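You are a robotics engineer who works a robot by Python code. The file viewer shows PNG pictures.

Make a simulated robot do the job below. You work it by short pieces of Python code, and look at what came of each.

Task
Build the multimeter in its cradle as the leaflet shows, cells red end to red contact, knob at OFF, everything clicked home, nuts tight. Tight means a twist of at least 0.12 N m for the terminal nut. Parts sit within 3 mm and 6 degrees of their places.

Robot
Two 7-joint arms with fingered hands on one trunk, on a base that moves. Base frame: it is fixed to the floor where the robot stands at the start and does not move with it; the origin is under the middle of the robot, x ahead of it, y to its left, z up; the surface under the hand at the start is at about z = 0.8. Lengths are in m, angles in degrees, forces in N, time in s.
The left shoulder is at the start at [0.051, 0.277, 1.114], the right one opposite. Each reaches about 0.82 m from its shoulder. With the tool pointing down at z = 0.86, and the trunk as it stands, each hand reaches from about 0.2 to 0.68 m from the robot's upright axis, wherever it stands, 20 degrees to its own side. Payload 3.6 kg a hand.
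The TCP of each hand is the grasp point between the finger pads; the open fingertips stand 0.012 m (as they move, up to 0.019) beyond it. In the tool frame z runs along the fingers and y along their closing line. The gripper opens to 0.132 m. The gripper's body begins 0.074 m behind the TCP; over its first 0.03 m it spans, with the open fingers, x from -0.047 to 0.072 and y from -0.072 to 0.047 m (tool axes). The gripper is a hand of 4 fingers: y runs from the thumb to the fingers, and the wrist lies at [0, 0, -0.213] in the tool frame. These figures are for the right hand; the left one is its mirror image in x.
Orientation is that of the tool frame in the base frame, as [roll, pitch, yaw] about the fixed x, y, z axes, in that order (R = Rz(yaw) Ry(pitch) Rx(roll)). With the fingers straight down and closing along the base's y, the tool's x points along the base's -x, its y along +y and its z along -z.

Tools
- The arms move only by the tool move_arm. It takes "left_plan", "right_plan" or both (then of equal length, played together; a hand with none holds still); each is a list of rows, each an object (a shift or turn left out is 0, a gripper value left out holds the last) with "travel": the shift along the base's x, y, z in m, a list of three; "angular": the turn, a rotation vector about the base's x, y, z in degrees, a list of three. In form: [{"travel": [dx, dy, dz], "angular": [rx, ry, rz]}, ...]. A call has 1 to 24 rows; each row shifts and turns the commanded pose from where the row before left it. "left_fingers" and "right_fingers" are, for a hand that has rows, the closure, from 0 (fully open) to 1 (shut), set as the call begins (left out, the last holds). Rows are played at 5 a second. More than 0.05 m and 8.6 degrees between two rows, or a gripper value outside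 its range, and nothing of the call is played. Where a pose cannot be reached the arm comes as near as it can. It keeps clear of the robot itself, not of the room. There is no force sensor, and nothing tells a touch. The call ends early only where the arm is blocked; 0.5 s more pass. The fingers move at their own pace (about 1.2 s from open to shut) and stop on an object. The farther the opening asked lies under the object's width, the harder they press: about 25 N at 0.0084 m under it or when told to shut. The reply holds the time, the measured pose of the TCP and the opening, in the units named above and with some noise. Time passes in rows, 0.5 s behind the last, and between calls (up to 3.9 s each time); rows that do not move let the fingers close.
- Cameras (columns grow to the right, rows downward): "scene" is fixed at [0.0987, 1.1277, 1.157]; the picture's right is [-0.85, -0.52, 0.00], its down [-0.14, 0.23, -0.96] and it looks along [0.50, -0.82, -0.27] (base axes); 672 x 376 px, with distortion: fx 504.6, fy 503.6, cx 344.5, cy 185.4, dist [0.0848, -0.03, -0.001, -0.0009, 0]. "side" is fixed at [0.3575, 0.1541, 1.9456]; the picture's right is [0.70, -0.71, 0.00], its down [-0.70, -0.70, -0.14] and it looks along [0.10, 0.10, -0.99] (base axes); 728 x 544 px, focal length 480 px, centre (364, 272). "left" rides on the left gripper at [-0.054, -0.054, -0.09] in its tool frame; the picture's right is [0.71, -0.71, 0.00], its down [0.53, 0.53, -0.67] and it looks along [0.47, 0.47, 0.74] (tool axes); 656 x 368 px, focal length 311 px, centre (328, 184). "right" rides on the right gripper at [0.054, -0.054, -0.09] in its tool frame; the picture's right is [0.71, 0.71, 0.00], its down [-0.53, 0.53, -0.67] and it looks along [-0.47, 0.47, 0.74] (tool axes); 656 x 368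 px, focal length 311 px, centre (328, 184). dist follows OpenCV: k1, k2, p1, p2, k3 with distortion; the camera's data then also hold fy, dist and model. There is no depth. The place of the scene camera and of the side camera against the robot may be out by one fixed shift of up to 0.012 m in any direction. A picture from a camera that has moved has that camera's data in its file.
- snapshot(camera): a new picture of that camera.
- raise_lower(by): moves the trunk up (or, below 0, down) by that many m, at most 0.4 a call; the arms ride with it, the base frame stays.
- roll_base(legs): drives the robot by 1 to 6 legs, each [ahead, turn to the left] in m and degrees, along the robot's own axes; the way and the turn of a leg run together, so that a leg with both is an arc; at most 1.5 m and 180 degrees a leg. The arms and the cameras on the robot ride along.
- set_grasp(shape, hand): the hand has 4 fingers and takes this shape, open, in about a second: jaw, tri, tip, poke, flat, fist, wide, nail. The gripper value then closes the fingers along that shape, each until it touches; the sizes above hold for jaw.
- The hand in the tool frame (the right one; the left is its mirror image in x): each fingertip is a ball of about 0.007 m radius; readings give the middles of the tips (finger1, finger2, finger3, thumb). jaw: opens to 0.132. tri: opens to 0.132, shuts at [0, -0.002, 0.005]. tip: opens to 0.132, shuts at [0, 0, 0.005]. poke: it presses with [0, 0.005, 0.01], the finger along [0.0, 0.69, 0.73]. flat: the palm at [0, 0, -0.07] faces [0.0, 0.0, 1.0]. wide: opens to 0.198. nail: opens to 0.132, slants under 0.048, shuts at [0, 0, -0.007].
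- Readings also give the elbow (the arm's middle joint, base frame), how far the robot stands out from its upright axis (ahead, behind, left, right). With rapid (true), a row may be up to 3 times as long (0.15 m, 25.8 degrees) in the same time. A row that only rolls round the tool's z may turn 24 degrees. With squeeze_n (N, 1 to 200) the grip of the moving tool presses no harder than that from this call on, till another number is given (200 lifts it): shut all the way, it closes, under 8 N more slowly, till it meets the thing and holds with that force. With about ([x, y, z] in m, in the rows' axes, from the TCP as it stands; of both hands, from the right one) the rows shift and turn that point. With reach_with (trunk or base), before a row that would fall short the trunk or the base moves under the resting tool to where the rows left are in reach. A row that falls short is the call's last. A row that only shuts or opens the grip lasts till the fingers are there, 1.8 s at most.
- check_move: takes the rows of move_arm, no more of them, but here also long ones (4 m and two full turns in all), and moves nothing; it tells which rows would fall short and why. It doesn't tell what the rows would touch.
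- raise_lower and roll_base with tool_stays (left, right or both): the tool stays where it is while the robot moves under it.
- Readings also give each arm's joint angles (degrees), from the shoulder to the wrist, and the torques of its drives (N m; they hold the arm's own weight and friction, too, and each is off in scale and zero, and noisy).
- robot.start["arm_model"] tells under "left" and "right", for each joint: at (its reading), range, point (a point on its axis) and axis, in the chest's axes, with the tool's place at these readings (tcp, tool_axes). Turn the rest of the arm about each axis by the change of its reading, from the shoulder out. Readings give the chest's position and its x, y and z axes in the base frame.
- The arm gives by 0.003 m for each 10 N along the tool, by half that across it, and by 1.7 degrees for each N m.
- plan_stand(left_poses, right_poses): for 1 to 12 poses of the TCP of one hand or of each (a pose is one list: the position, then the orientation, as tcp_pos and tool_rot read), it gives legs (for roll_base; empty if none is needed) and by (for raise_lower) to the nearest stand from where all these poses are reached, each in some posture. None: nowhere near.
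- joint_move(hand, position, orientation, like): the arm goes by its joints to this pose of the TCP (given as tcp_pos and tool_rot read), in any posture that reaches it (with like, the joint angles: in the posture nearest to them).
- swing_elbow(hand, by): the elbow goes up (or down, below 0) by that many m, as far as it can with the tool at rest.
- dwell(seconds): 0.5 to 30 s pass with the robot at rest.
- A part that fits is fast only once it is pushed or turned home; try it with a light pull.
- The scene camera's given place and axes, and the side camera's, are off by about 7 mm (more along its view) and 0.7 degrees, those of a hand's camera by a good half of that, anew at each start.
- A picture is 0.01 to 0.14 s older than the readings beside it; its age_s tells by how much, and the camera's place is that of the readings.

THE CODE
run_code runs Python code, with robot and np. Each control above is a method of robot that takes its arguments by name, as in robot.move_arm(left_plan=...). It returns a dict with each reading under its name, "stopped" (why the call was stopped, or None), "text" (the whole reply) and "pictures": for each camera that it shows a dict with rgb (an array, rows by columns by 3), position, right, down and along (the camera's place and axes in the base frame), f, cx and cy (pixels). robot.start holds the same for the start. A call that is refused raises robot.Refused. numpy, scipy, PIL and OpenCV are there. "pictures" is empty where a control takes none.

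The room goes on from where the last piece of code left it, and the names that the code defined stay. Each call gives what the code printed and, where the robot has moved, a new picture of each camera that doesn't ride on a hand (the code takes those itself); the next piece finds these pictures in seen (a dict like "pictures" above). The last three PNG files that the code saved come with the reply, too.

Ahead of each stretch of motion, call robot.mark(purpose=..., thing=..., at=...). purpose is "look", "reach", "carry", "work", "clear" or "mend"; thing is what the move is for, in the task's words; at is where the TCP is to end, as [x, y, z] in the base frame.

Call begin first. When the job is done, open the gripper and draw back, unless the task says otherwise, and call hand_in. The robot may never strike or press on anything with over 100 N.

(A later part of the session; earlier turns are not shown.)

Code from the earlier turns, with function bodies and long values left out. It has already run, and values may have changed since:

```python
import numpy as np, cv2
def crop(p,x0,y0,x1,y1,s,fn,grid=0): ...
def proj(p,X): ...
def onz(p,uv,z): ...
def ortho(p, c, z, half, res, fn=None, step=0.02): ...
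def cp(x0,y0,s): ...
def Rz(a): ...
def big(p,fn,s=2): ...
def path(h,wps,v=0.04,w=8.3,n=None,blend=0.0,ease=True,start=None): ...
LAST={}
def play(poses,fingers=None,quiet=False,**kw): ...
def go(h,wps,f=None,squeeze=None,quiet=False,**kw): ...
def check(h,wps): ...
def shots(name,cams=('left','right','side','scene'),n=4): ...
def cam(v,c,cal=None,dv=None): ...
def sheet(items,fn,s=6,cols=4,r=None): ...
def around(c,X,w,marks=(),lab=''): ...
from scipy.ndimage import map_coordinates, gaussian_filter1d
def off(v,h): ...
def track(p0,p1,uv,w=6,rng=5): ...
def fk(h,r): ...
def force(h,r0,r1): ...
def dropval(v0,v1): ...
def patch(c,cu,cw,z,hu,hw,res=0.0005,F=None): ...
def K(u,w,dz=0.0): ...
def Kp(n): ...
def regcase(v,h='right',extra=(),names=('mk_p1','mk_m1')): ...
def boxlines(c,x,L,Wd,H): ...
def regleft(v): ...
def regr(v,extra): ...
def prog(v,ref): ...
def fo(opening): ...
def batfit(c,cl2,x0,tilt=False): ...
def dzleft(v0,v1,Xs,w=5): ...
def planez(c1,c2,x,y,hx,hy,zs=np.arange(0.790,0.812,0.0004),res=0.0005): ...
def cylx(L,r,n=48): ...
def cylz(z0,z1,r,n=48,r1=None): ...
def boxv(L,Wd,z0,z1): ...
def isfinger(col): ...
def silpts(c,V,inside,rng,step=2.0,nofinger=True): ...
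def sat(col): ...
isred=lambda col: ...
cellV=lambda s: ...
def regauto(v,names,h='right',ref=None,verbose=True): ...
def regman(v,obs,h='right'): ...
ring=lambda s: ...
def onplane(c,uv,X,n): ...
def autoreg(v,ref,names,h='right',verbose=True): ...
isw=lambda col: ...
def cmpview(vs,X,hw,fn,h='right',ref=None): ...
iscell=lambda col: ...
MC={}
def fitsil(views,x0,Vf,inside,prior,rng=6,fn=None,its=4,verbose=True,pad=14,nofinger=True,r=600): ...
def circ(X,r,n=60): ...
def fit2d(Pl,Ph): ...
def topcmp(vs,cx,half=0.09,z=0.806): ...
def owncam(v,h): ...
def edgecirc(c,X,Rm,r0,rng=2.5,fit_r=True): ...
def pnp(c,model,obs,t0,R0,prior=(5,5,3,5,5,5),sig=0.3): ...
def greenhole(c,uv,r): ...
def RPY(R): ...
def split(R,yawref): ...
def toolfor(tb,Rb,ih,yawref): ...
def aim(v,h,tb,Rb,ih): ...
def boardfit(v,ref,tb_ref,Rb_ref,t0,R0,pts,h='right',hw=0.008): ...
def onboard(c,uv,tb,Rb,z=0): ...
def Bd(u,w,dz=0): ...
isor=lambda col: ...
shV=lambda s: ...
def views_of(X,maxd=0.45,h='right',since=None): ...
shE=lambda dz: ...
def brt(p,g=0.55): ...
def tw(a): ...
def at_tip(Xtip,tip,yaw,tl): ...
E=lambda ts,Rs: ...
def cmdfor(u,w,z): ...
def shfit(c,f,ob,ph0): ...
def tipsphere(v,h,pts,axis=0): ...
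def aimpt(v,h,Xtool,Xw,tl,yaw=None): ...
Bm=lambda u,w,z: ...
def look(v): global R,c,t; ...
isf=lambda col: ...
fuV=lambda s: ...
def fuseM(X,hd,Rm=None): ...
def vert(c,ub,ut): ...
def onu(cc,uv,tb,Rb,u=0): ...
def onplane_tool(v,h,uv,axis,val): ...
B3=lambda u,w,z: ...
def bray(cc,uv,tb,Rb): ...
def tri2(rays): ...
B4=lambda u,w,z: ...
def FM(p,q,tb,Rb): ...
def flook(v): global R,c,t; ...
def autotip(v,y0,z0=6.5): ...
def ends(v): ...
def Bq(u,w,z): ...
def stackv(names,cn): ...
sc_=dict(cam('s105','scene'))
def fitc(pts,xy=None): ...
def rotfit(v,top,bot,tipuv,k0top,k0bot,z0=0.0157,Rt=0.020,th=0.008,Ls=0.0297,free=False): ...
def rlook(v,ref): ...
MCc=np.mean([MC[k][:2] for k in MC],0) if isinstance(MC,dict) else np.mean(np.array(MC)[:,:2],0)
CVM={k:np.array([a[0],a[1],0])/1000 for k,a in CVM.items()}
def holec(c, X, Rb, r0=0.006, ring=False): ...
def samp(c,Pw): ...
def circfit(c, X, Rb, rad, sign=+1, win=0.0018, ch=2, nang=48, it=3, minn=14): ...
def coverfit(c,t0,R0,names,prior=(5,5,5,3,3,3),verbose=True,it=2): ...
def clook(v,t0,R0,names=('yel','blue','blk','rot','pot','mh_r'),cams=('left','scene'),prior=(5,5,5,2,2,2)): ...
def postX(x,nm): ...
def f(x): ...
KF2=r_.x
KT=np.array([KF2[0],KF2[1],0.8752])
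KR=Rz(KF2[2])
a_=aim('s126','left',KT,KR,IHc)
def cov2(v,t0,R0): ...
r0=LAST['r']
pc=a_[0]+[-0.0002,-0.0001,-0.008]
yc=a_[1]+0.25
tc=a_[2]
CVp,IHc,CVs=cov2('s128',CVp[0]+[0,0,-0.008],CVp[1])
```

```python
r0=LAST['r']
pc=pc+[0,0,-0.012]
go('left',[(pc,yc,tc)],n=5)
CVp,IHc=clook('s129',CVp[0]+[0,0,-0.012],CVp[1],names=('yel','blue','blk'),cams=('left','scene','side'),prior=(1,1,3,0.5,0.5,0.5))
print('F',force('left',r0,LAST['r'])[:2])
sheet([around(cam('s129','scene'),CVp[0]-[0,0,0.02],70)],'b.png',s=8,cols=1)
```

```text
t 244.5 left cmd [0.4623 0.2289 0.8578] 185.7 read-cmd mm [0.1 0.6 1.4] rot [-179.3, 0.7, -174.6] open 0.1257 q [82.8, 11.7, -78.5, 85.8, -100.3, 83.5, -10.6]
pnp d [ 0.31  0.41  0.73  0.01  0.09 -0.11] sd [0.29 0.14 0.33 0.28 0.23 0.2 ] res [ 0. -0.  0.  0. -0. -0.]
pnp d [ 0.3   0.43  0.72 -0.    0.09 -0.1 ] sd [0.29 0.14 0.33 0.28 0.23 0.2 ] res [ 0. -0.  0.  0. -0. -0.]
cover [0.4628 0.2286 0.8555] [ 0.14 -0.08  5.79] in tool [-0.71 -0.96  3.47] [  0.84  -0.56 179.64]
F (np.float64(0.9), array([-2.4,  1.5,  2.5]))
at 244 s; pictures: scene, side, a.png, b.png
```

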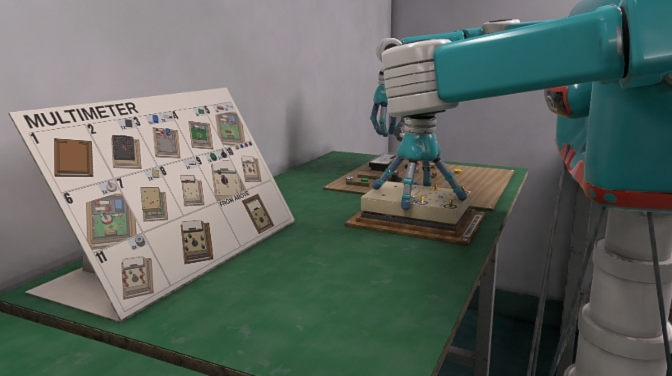

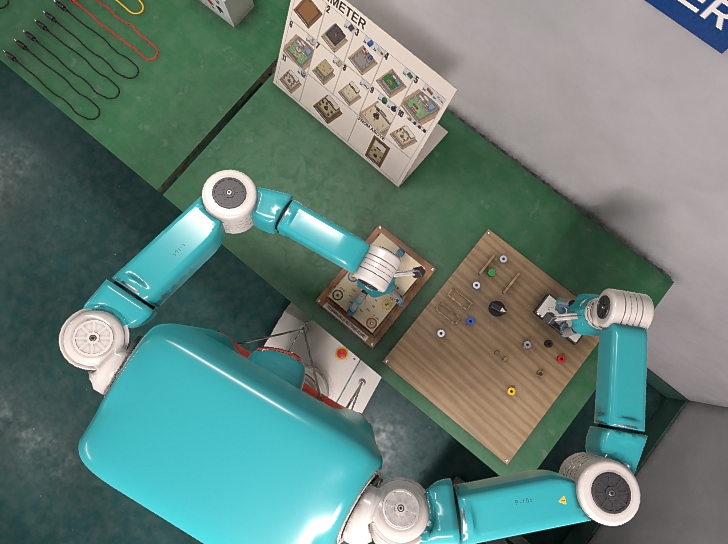

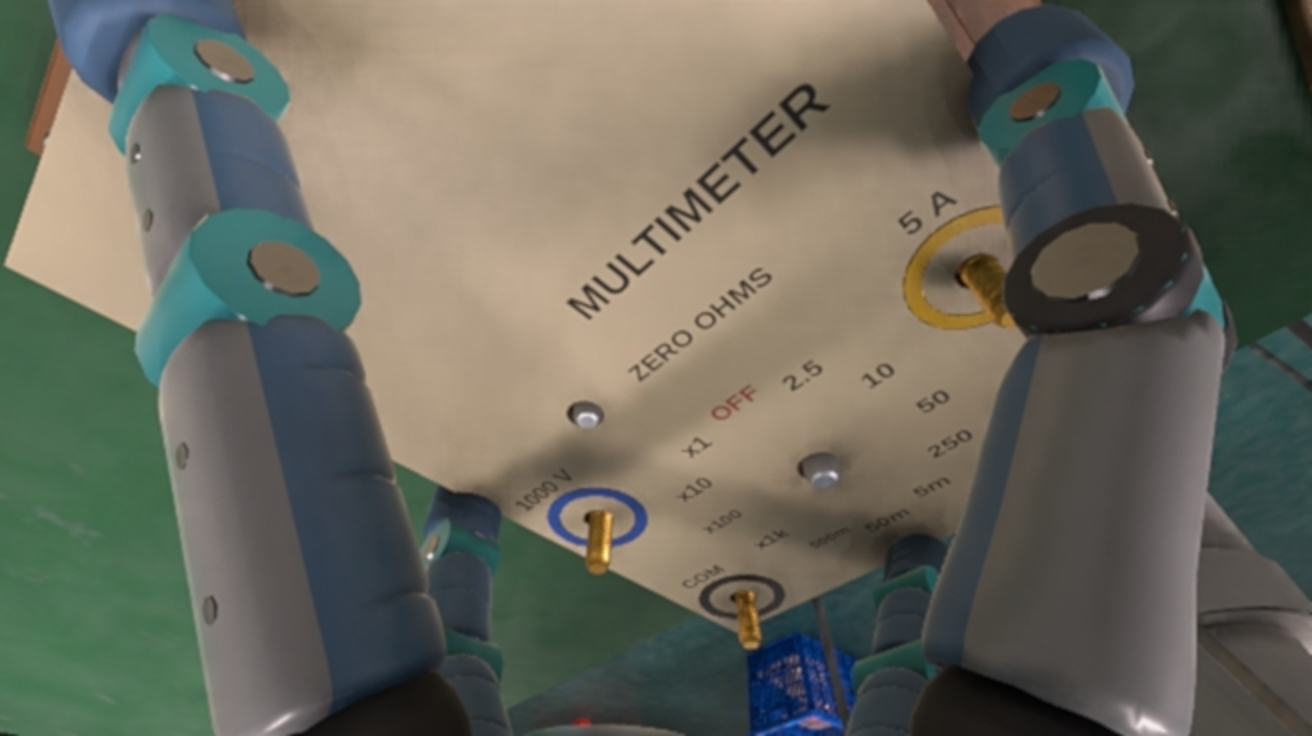

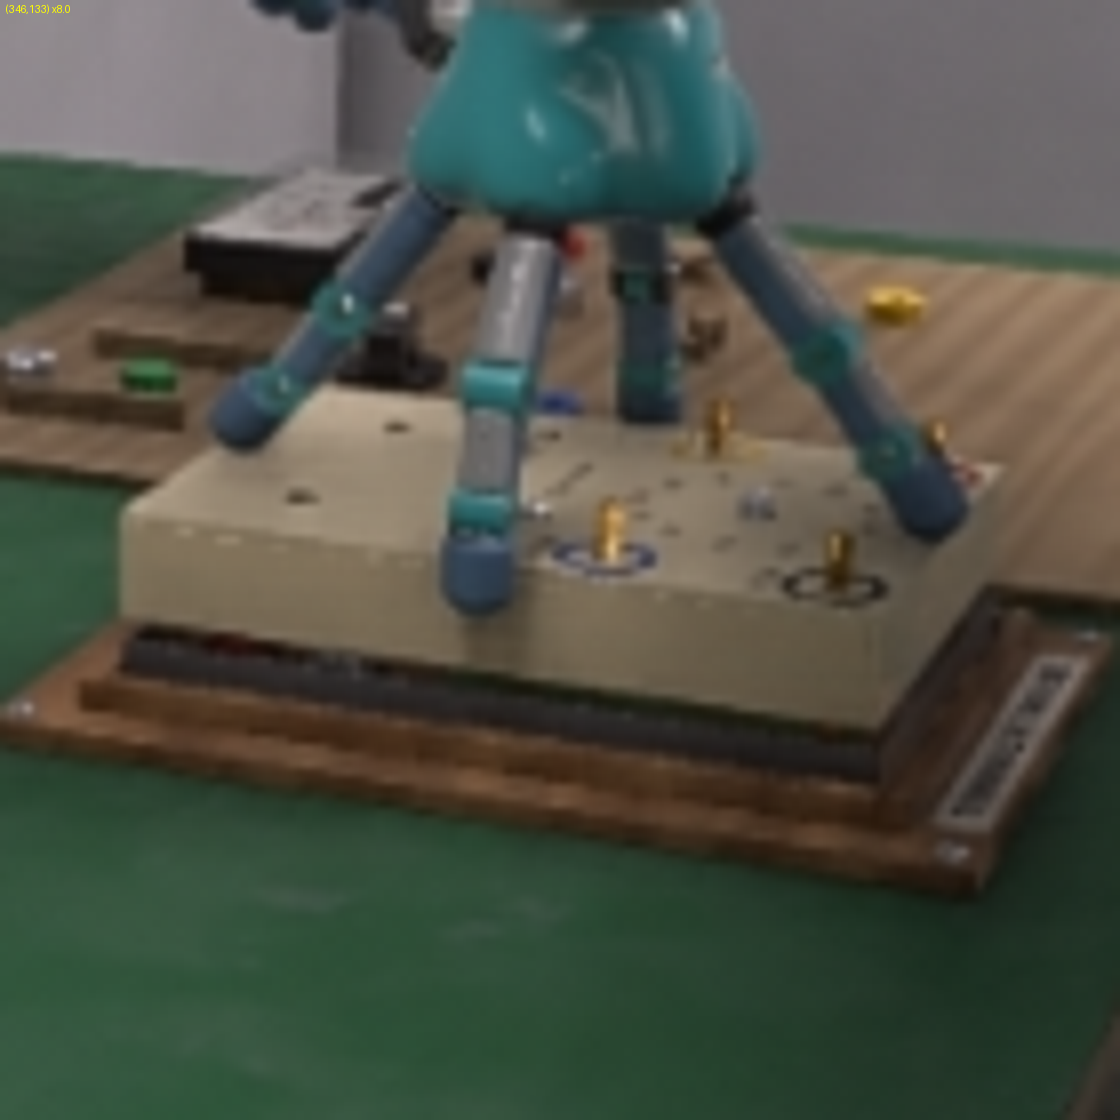

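```python
def posth(v,pose,h='left',names=('blue','blk'),show_=True):
    c=cam(v,h); tb,Rb=pose; out=[]; items=[]
    for n_ in names:
        X=tb+Rb@CVM[n_]
        zs=np.arange(0.006,0.030,0.0001)
        # walk along the post's far silhouette: find the end of the gold
        vd=(X-c['position']); vd[2]=0; vd/=np.linalg.norm(vd)
        Pw=X[None]+zs[:,None]*np.array([0,0,1.])+0.002*vd
        val,ok=samp(c,Pw); g=(val[:,0]-val[:,2])/(val.sum(1)+30)
        g=gaussian_filter1d(g,3)
        thr=0.5*(np.percentile(g[:20],50)+np.percentile(g[-20:],50))
        k=np.where(g>thr)[0].max(); out.append(round(zs[k]*1000,1))
        items.append(around(c,X+[0,0,0.012],32,marks=[X,X+[0,0,zs[k]],Pw[k]],lab=v+n_))
    if show_: sheet(items,'c.png',s=8,cols=len(items))
    return out
print(posth('s129',CVp))
r0=LAST['r']; R00=LAST['r']
pc=pc+[0,0,-0.006]
go('left',[(pc,yc,tc)],n=3)
CVp,IHc=clook('s130',CVp[0]+[0,0,-0.006],CVp[1],names=('yel','blue','blk'),cams=('left','scene','side'),prior=(1,1,3,0.5,0.5,0.5))
print('F',force('left',r0,LAST['r'])[:2]); print(posth('s130',CVp))
sheet([around(cam('s130','scene'),CVp[0]-[0,0,0.02],70)],'b.png',s=8,cols=1)
```

```text
[np.float64(13.6), np.float64(14.9)]
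t 245.2 left cmd [0.4623 0.2289 0.8518] 185.7 read-cmd mm [0.5 0.7 1.8] rot [-179.3, 0.6, -174.5] open 0.1256 q [82.4, 11.5, -78.9, 85.5, -100.8, 83.1, -10.7]
pnp d [ 0.56 -0.55  0.53  0.03  0.11 -0.07] sd [0.29 0.14 0.33 0.28 0.23 0.2 ] res [-0.  0.  0.  0.  0. -0.]
pnp d [ 0.58 -0.55  0.55  0.01  0.12 -0.06] sd [0.29 0.14 0.33 0.28 0.23 0.2 ] res [-0.  0.  0.  0. -0. -0.]
cover [0.4634 0.2281 0.85  ] [0.17 0.03 5.73] in tool [-0.72 -0.91  3.4 ] [  0.9   -0.7  179.69]
F (np.float64(0.4), array([ 0.8, -0.4, -0.2]))
[np.float64(18.9), np.float64(19.5)]
at 245 s; pictures: scene, side, a.png, c.png, b.png
```

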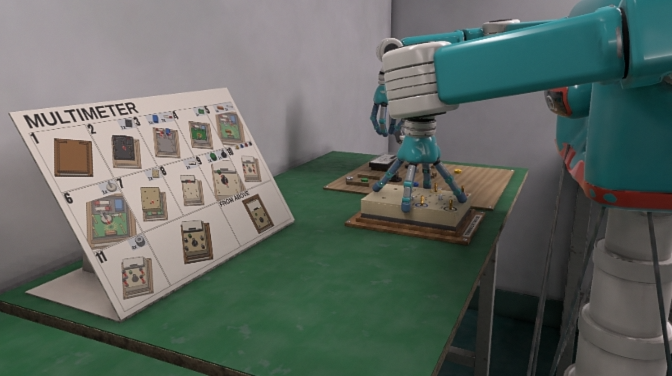

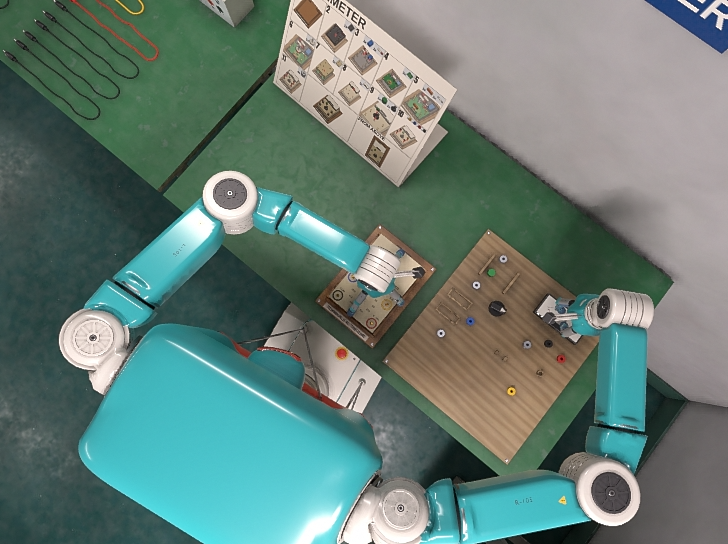

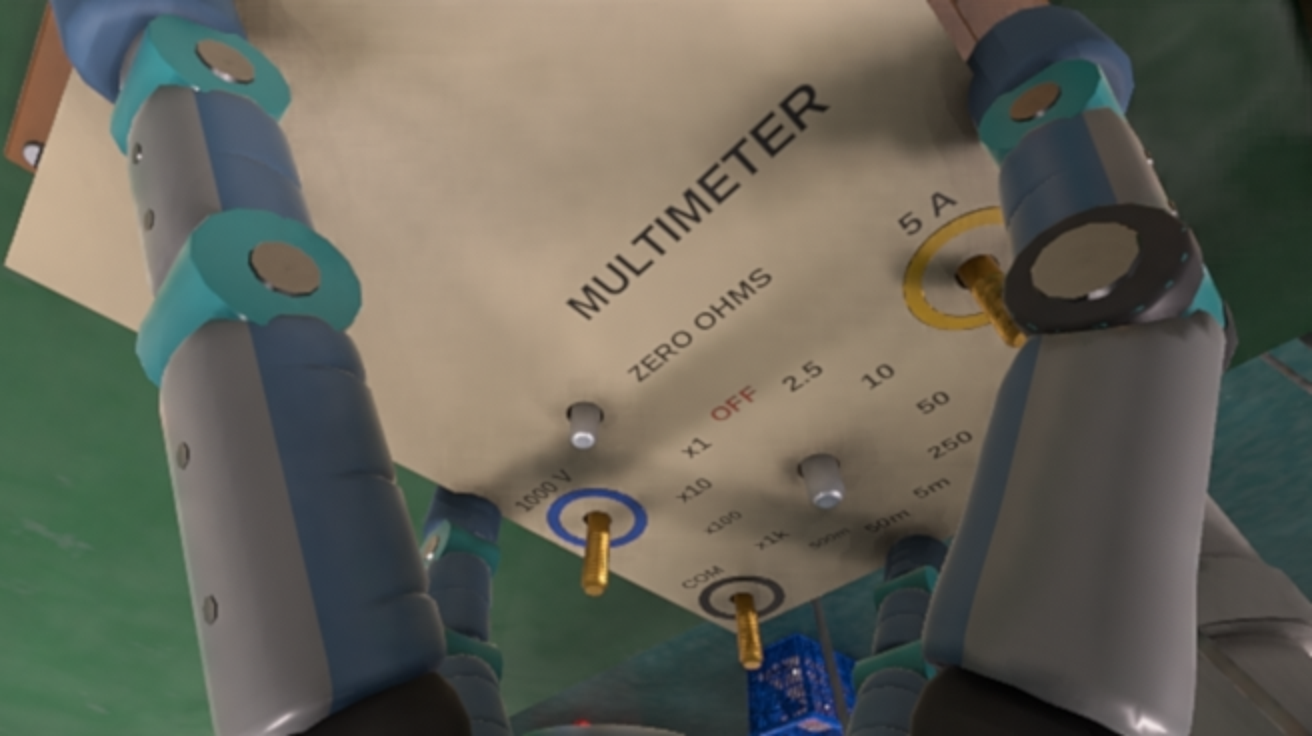

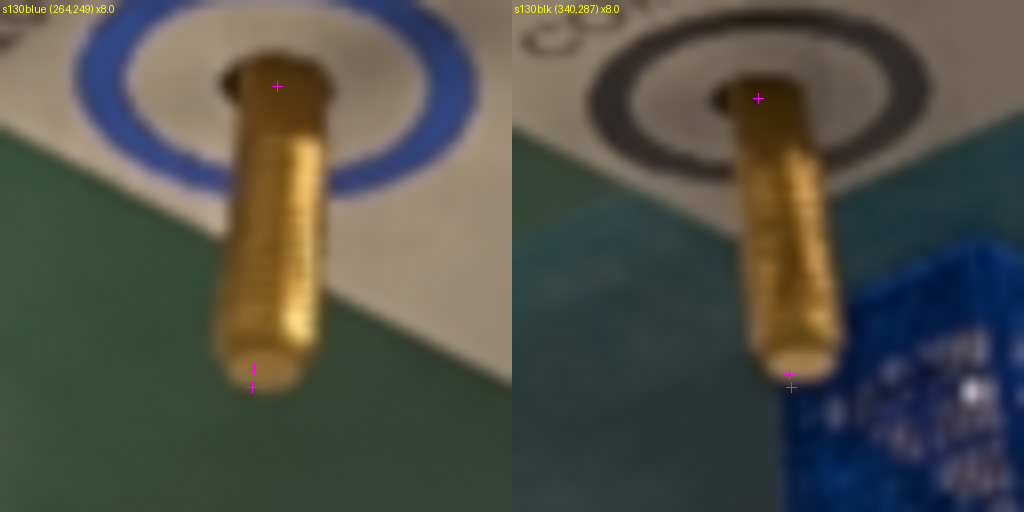

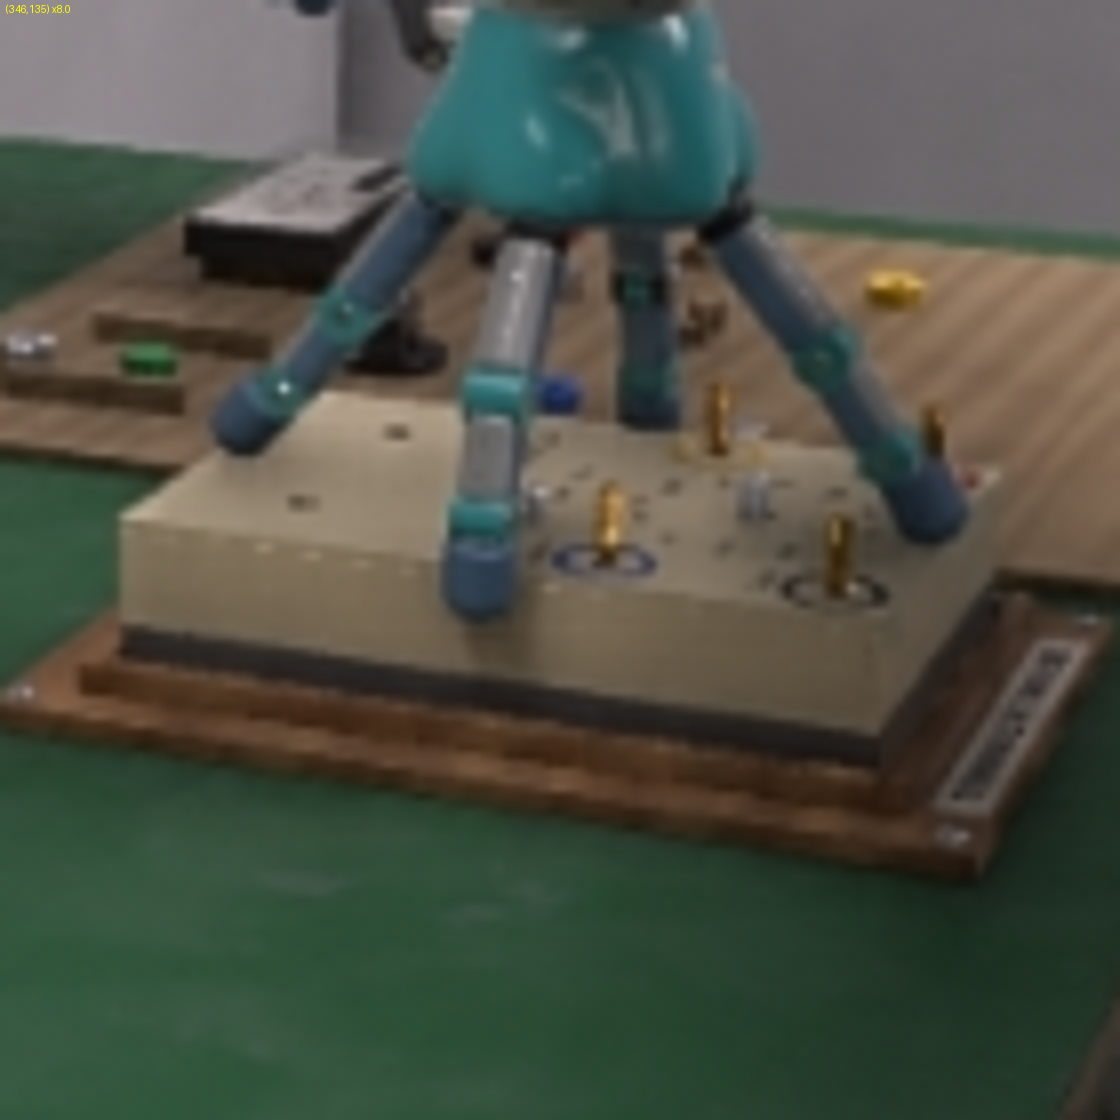

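```python
pc0=pc.copy()
pc=pc+[0,0,-0.007]
robot.mark(purpose='work',thing='front cover (press home)',at=pc.tolist())
go('left',[(pc,yc,tc)],n=4)
CVp,IHc=clook('s131',CVp[0]+[0,0,-0.001],CVp[1],names=('yel','blue','blk'),cams=('left','scene','side'),prior=(1,1,3,0.5,0.5,0.5))
print('F',force('left',R00,LAST['r'])[:2]); print(posth('s131',CVp)); print(LAST['r']['left_fingertips'])
sheet([around(cam(vn,'scene'),np.array([0.4627,0.2283,0.83]),70,lab=vn) for vn in ['s130','s131']],'b.png',s=6,cols=2)
```

```text
t 246.0 left cmd [0.4623 0.2289 0.8448] 185.7 read-cmd mm [0.7 1.1 7.6] rot [-179.1, 0.7, -174.6] open 0.1255 q [82.3, 11.4, -79.0, 85.4, -100.9, 82.9, -10.7]
pnp d [ 0.12 -0.    0.81 -0.02 -0.01 -0.02] sd [0.28 0.14 0.33 0.27 0.23 0.2 ] res [-0. -0.  0. -0. -0.  0.]
pnp d [ 0.13  0.01  0.82 -0.03 -0.01 -0.01] sd [0.29 0.14 0.33 0.27 0.23 0.2 ] res [-0. -0.  0. -0. -0.  0.]
cover [0.4635 0.2281 0.8499] [0.13 0.02 5.72] in tool [-0.68 -0.86  2.54] [  1.    -0.79 179.75]
F (np.float64(16.1), array([ 1.6,  2.5, 16.1]))
[np.float64(18.9), np.float64(19.5)]
[[-0.0876, -0.0002, -0.003], [-0.0005, 0.0675, 0.0061], [0.0902, -0.0003, -0.0057], [-0.0003, -0.0699, 0.006]]
at 246 s; pictures: scene, side, a.png, c.png, b.png
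```

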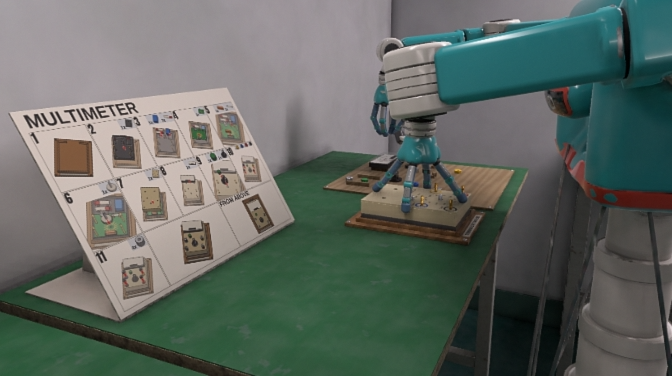

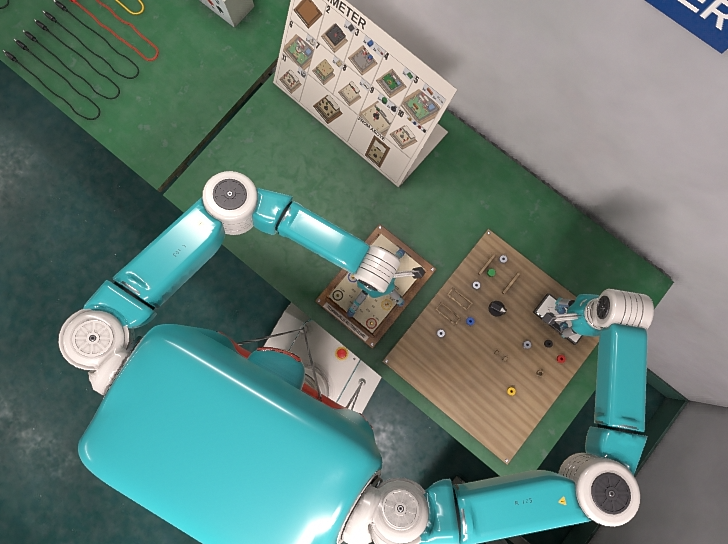

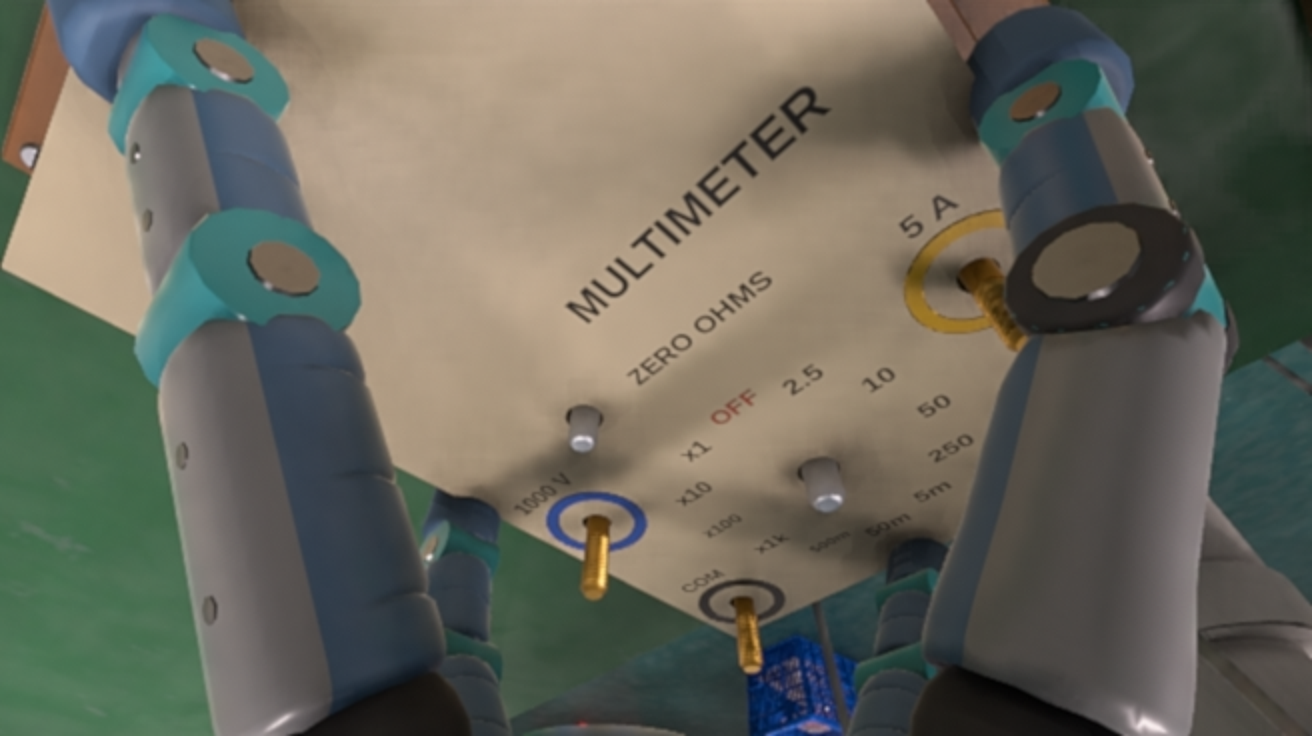

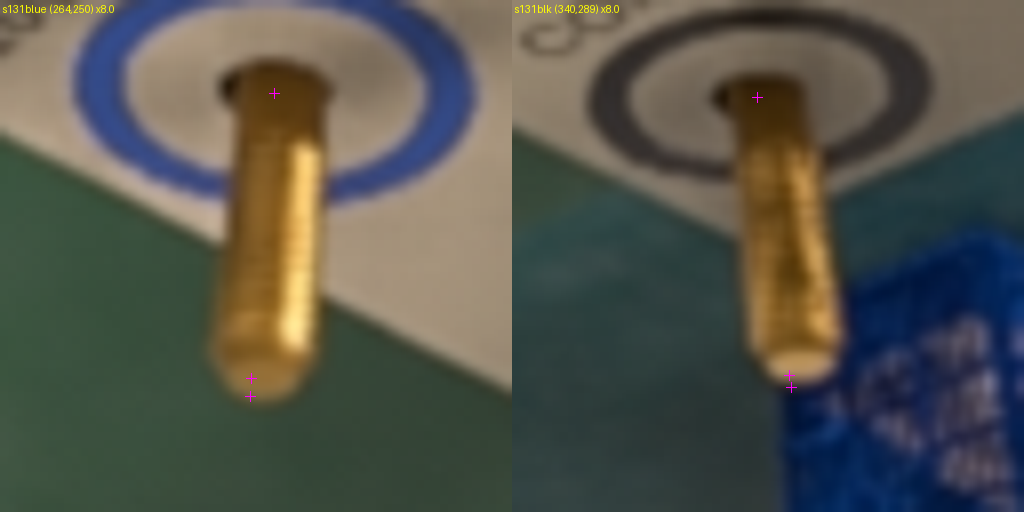

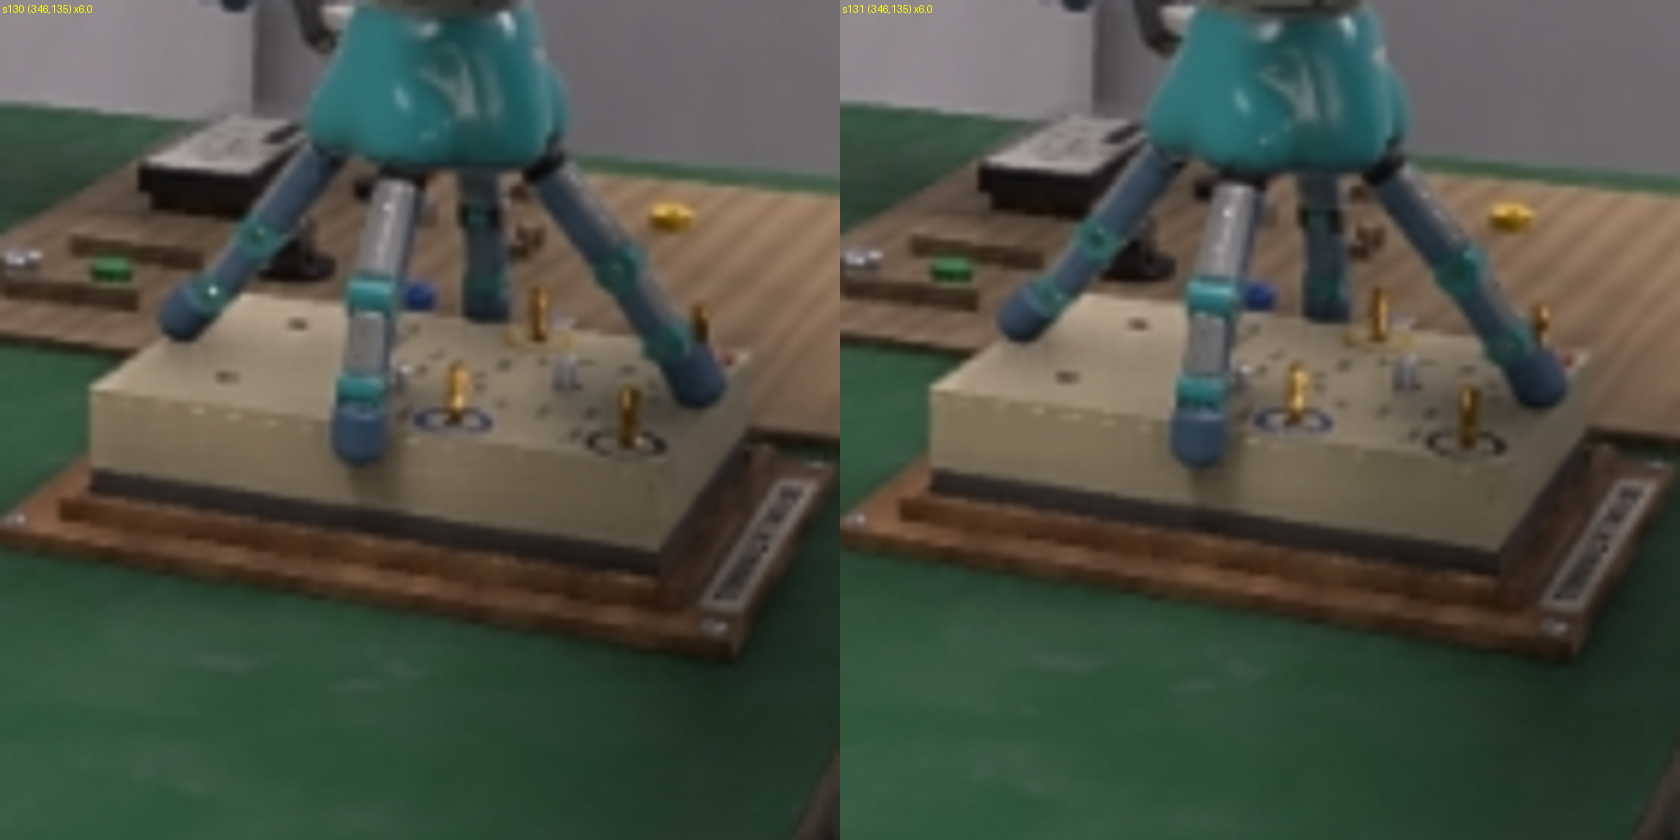

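```python
shots('s132',('right','side'))
v='s132'
regman(v,{'colK':(481,89),'colR':(380,166)})
c=cam(v,'right')
sheet([(c,(230,0,450,190),[proj(c,MC[k]) for k in MC],v)],'a.png',s=6,cols=1)
sheet([(cam('s112','right'),(460,100,656,280),[proj(cam('s112','right'),MC[k]) for k in MC],'s112'),(cam('s108','right'),(400,80,656,270),[proj(cam('s108','right'),MC[k]) for k in MC],'s108')],'b.png',s=4,cols=2)
ortho(cam('s108','side'),(0.71,-0.13),0.8286,0.085,0.0002,'c.png')
```

```text
view s132 right [ 0.97 -0.23 -0.02 -0.   -0.02  0.01] res [-0.2  0.1  0.3  0. ]
at 246 s; pictures: a.png, c.png
```

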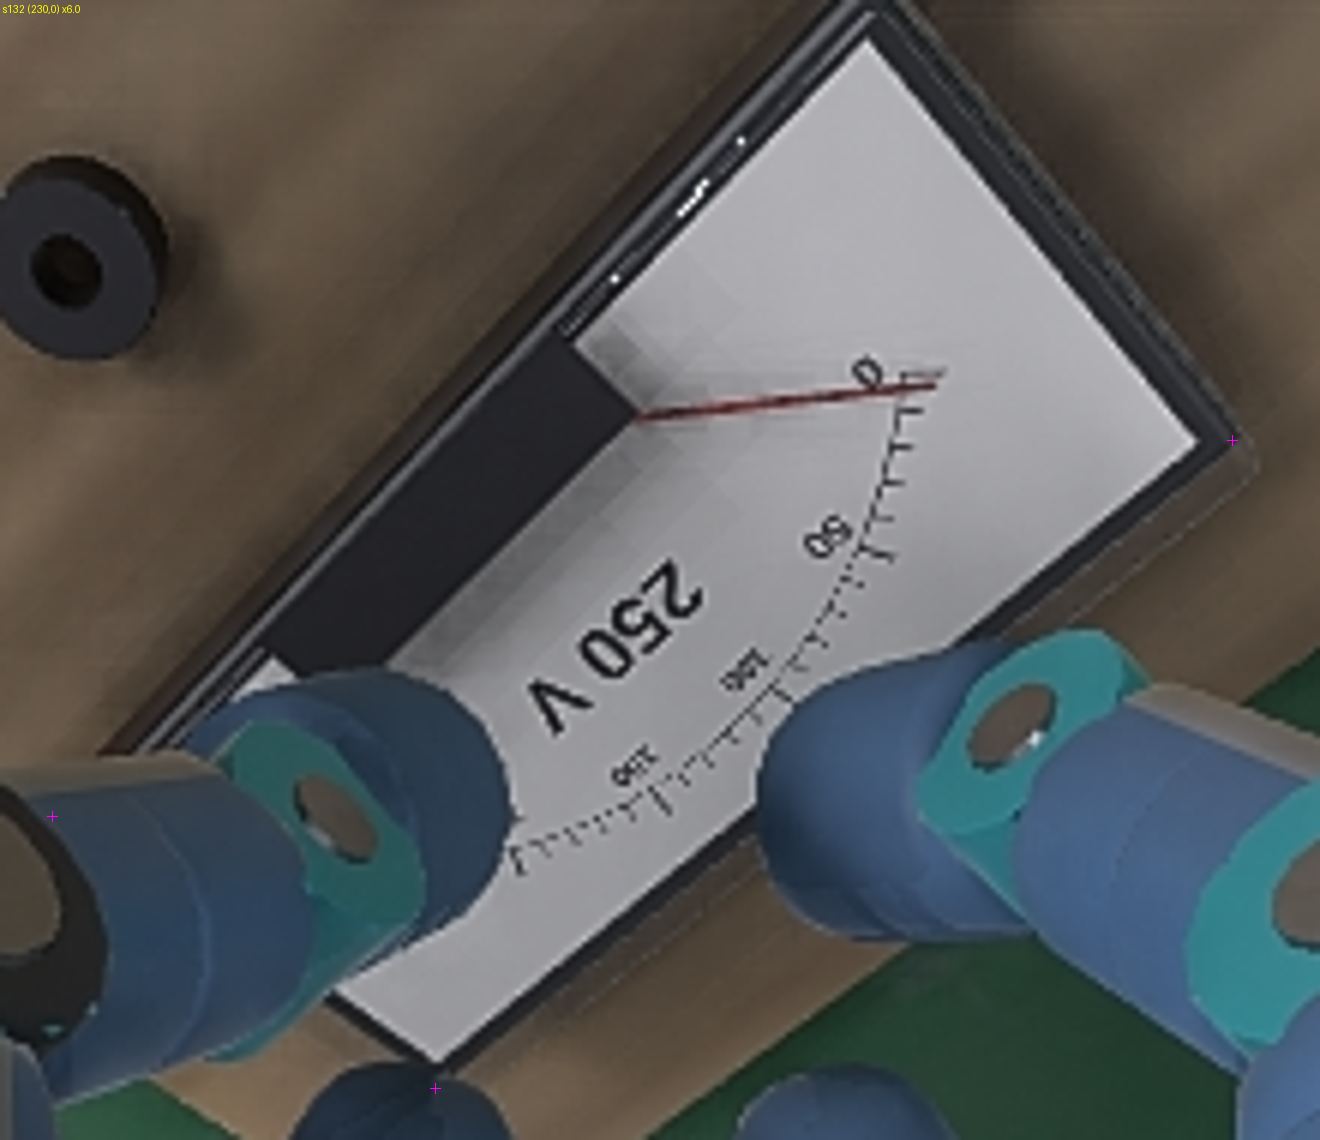

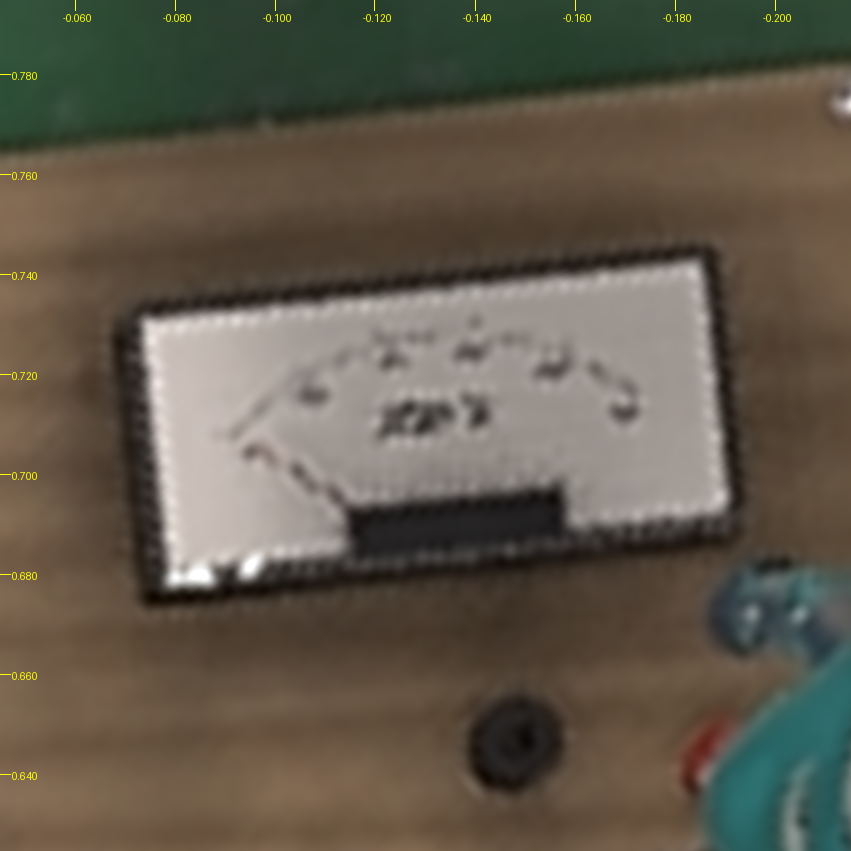

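```python
regman('s112',{'nutD':(967,152)})
nl=MC['nl'].copy(); nl[2]=0.8286
def zmarks(c,X,zs): return [proj(c,np.array([X[0],X[1],z])) for z in zs]
zs=[0.804,0.810,0.816,0.822,0.8286,0.835]
c1=cam('s112','right'); c2=cam('s108','right'); c3=cam('s0','scene')
sheet([(c1,(560,100,656,190),zmarks(c1,nl,zs),'s112'),(c2,(560,80,656,170),zmarks(c2,nl,zs),'s108'),(c2,(405,175,495,265),zmarks(c2,MC['nr'],zs),'s108')],'m1.png',s=6,cols=3)
sheet([(c3,(355,150,405,185),zmarks(c3,nl,zs)+zmarks(c3,MC['fl'],zs),'scene')],'m2.png',s=20,cols=1)
crop(sc_,165,150,275,265,8,'m3.png')
```

```text
view s112 right [-0.5   0.32 -0.21 -0.    0.    0.01] res [-0.  -0.1]
at 246 s; pictures: m1.png, m2.png, m3.png
```

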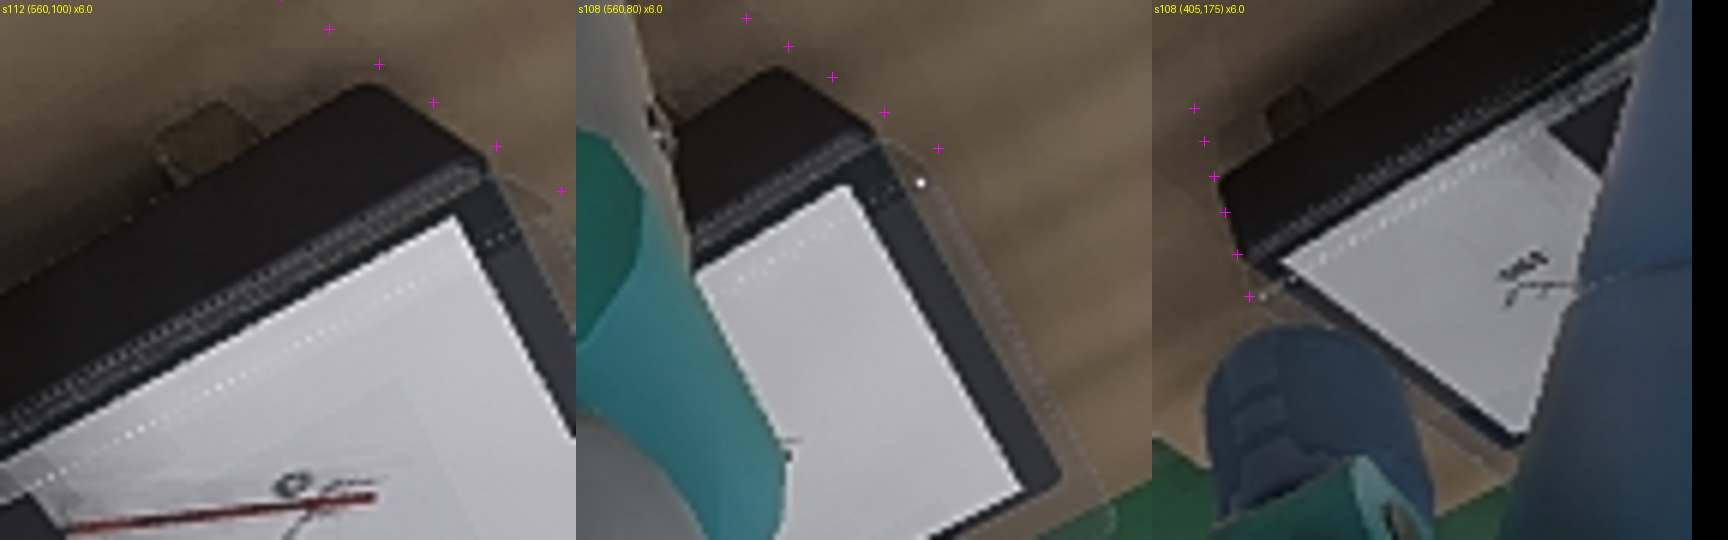

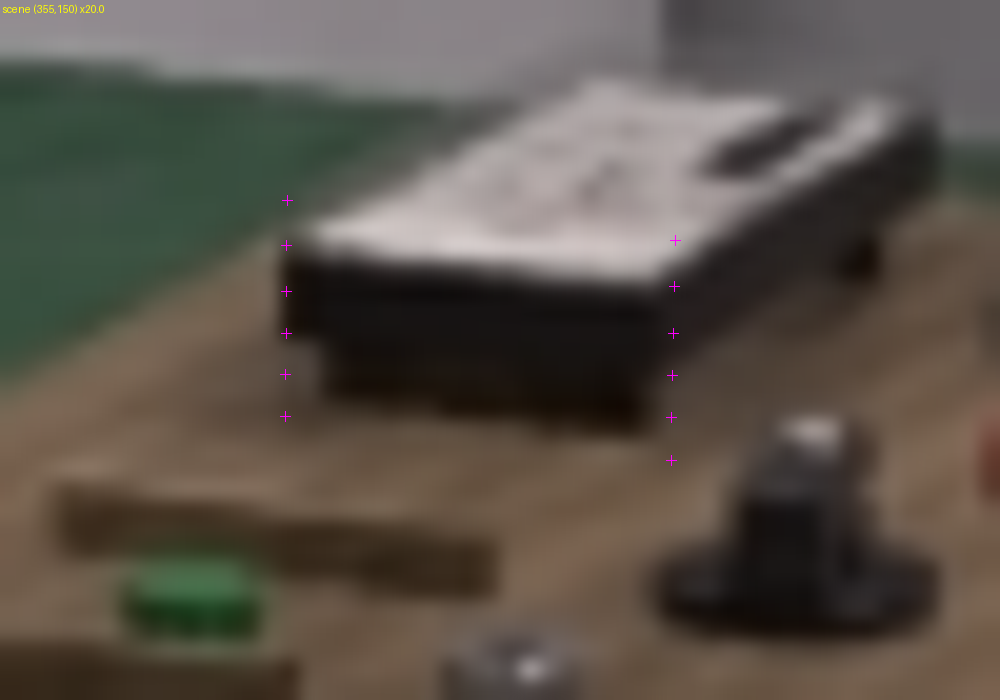

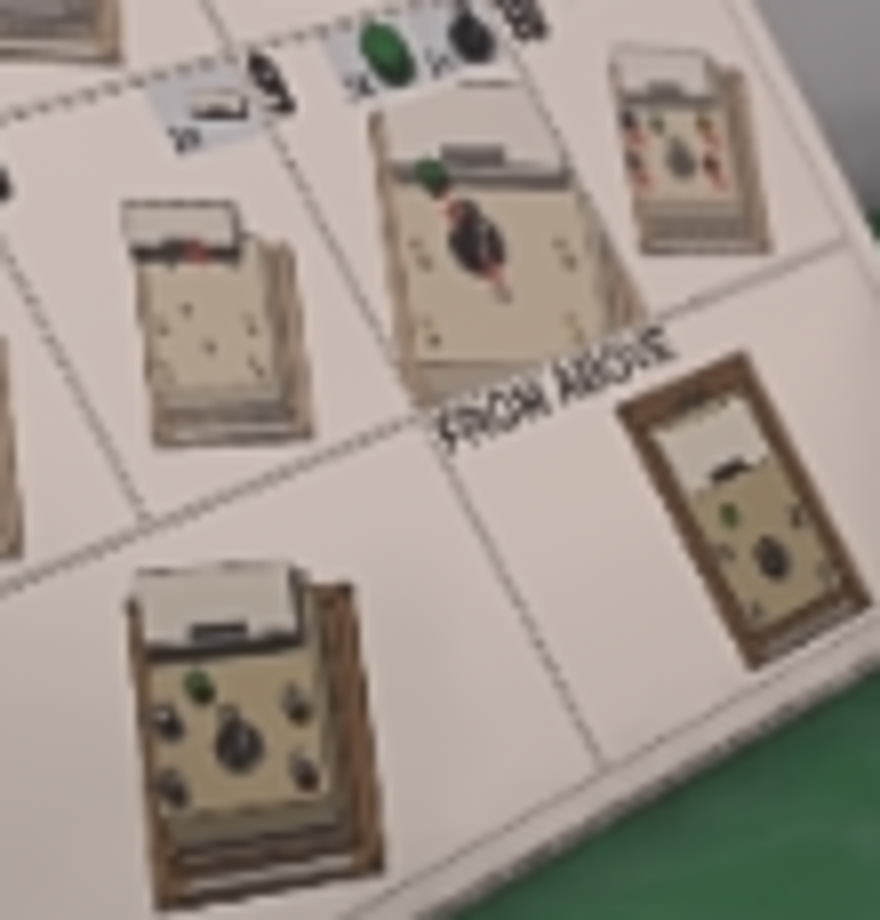

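```python
c=cam('s132','right'); q=cp(230,0,6)
face={'nl':onz(c,q(868,38),0.8286),'fl':onz(c,q(1198,440),0.8286),'fr':onz(c,q(436,1063),0.8286)}
print(face, np.linalg.norm(face['fl']-face['fr']),np.linalg.norm(face['fl']-face['nl']))
Mc=(face['nl']+face['fr'])/2; dd=face['fl']-face['fr']; Mh=np.degrees(np.arctan2(dd[1],dd[0]))-90; print(Mc,Mh,MCc)
print(off('s132','right'))
gm=np.array([Mc[0]-0.0008,Mc[1]+0.0012,0.8340])
pu=pc0+[0,0,0.0003]
park=np.array([0.475,0.48,0.905])
wl=[(pu+[0,0,0.05],yc,(0,0)),(np.array([0.466,0.30,0.925]),yc+35),(park,316)]
print(check('left',[(pu,yc,tc)]+wl)); print(check('right',[(gm+[0,0,0.03],90+Mh),(gm,90+Mh)]))
```

```text
{'nl': array([ 0.6812, -0.0781,  0.8286]), 'fl': array([ 0.7308, -0.0726,  0.8286]), 'fr': array([ 0.7429, -0.1848,  0.8286])} 0.1127837602101586 0.04992896961573558
[ 0.712  -0.1314  0.8286] 6.155053063794725 [ 0.7105 -0.1315]
[-0.0002 -0.0017 -0.0004]
every row is in reach
every row is in reach
at 246 s; pictures: scene, side
```

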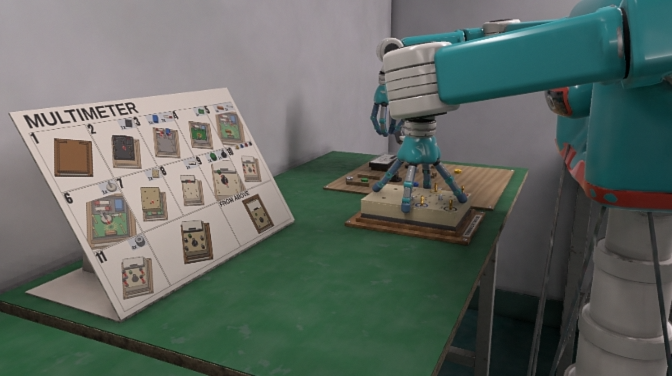

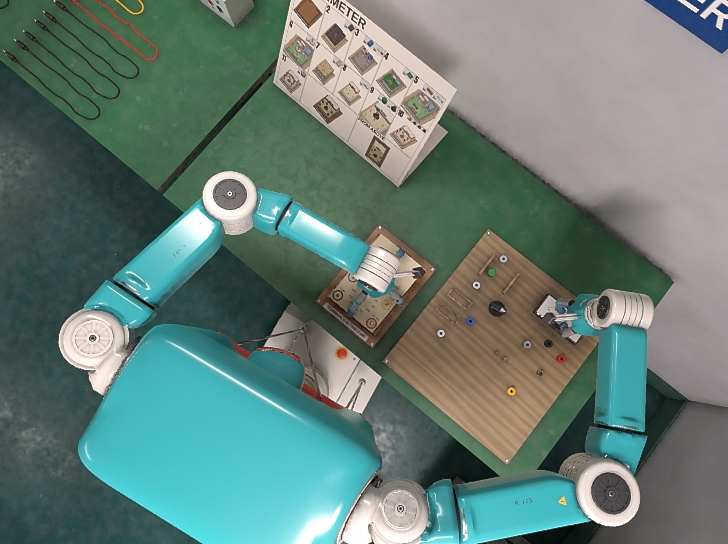

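```python
robot.mark(purpose='clear',thing='front cover',at=park.tolist())
go('left',[(pu+[0,0,-0.001],yc,tc)],n=2,quiet=True)
pu2=pu+[0,-0.0006,0]
pl=path('left',[(pu2,yc,tc)],n=3)
pl+=path('left',[(pu2+[0,0,0.02],yc,tc)],n=4,start=pl[-1])
pr=path('right',[(gm+[0,0,0.035],90+Mh)],n=len(pl))
play({'left':pl,'right':pr},{'left':0.0,'right':0.0})
shots('s133')
big(cam('s133','left'),'a.png',2); big(cam('s133','right'),'b.png',2)
sheet([around(cam(vn,'scene'),np.array([0.4627,0.2283,0.83]),70,lab=vn) for vn in ['s131','s133']],'c.png',s=6,cols=2)
```

```text
t 248.6 left cmd [0.4623 0.2283 0.8721] 185.7 read-cmd mm [-0.5  0.4  1.2] rot [-179.3, 0.5, -174.1] open 0.1321 q [84.0, 12.0, -77.5, 86.7, -99.1, 84.7, -9.5]
t 248.6 right cmd [ 0.7112 -0.1302  0.869 ] 96.2 read-cmd mm [ 1.2 -0.3 -1.9] rot [-179.9, 0.3, 95.9] open 0.131 q [62.3, 67.8, -65.5, 71.1, 88.8, -80.4, 25.8]
at 249 s; pictures: scene, side, a.png, b.png, c.png
```

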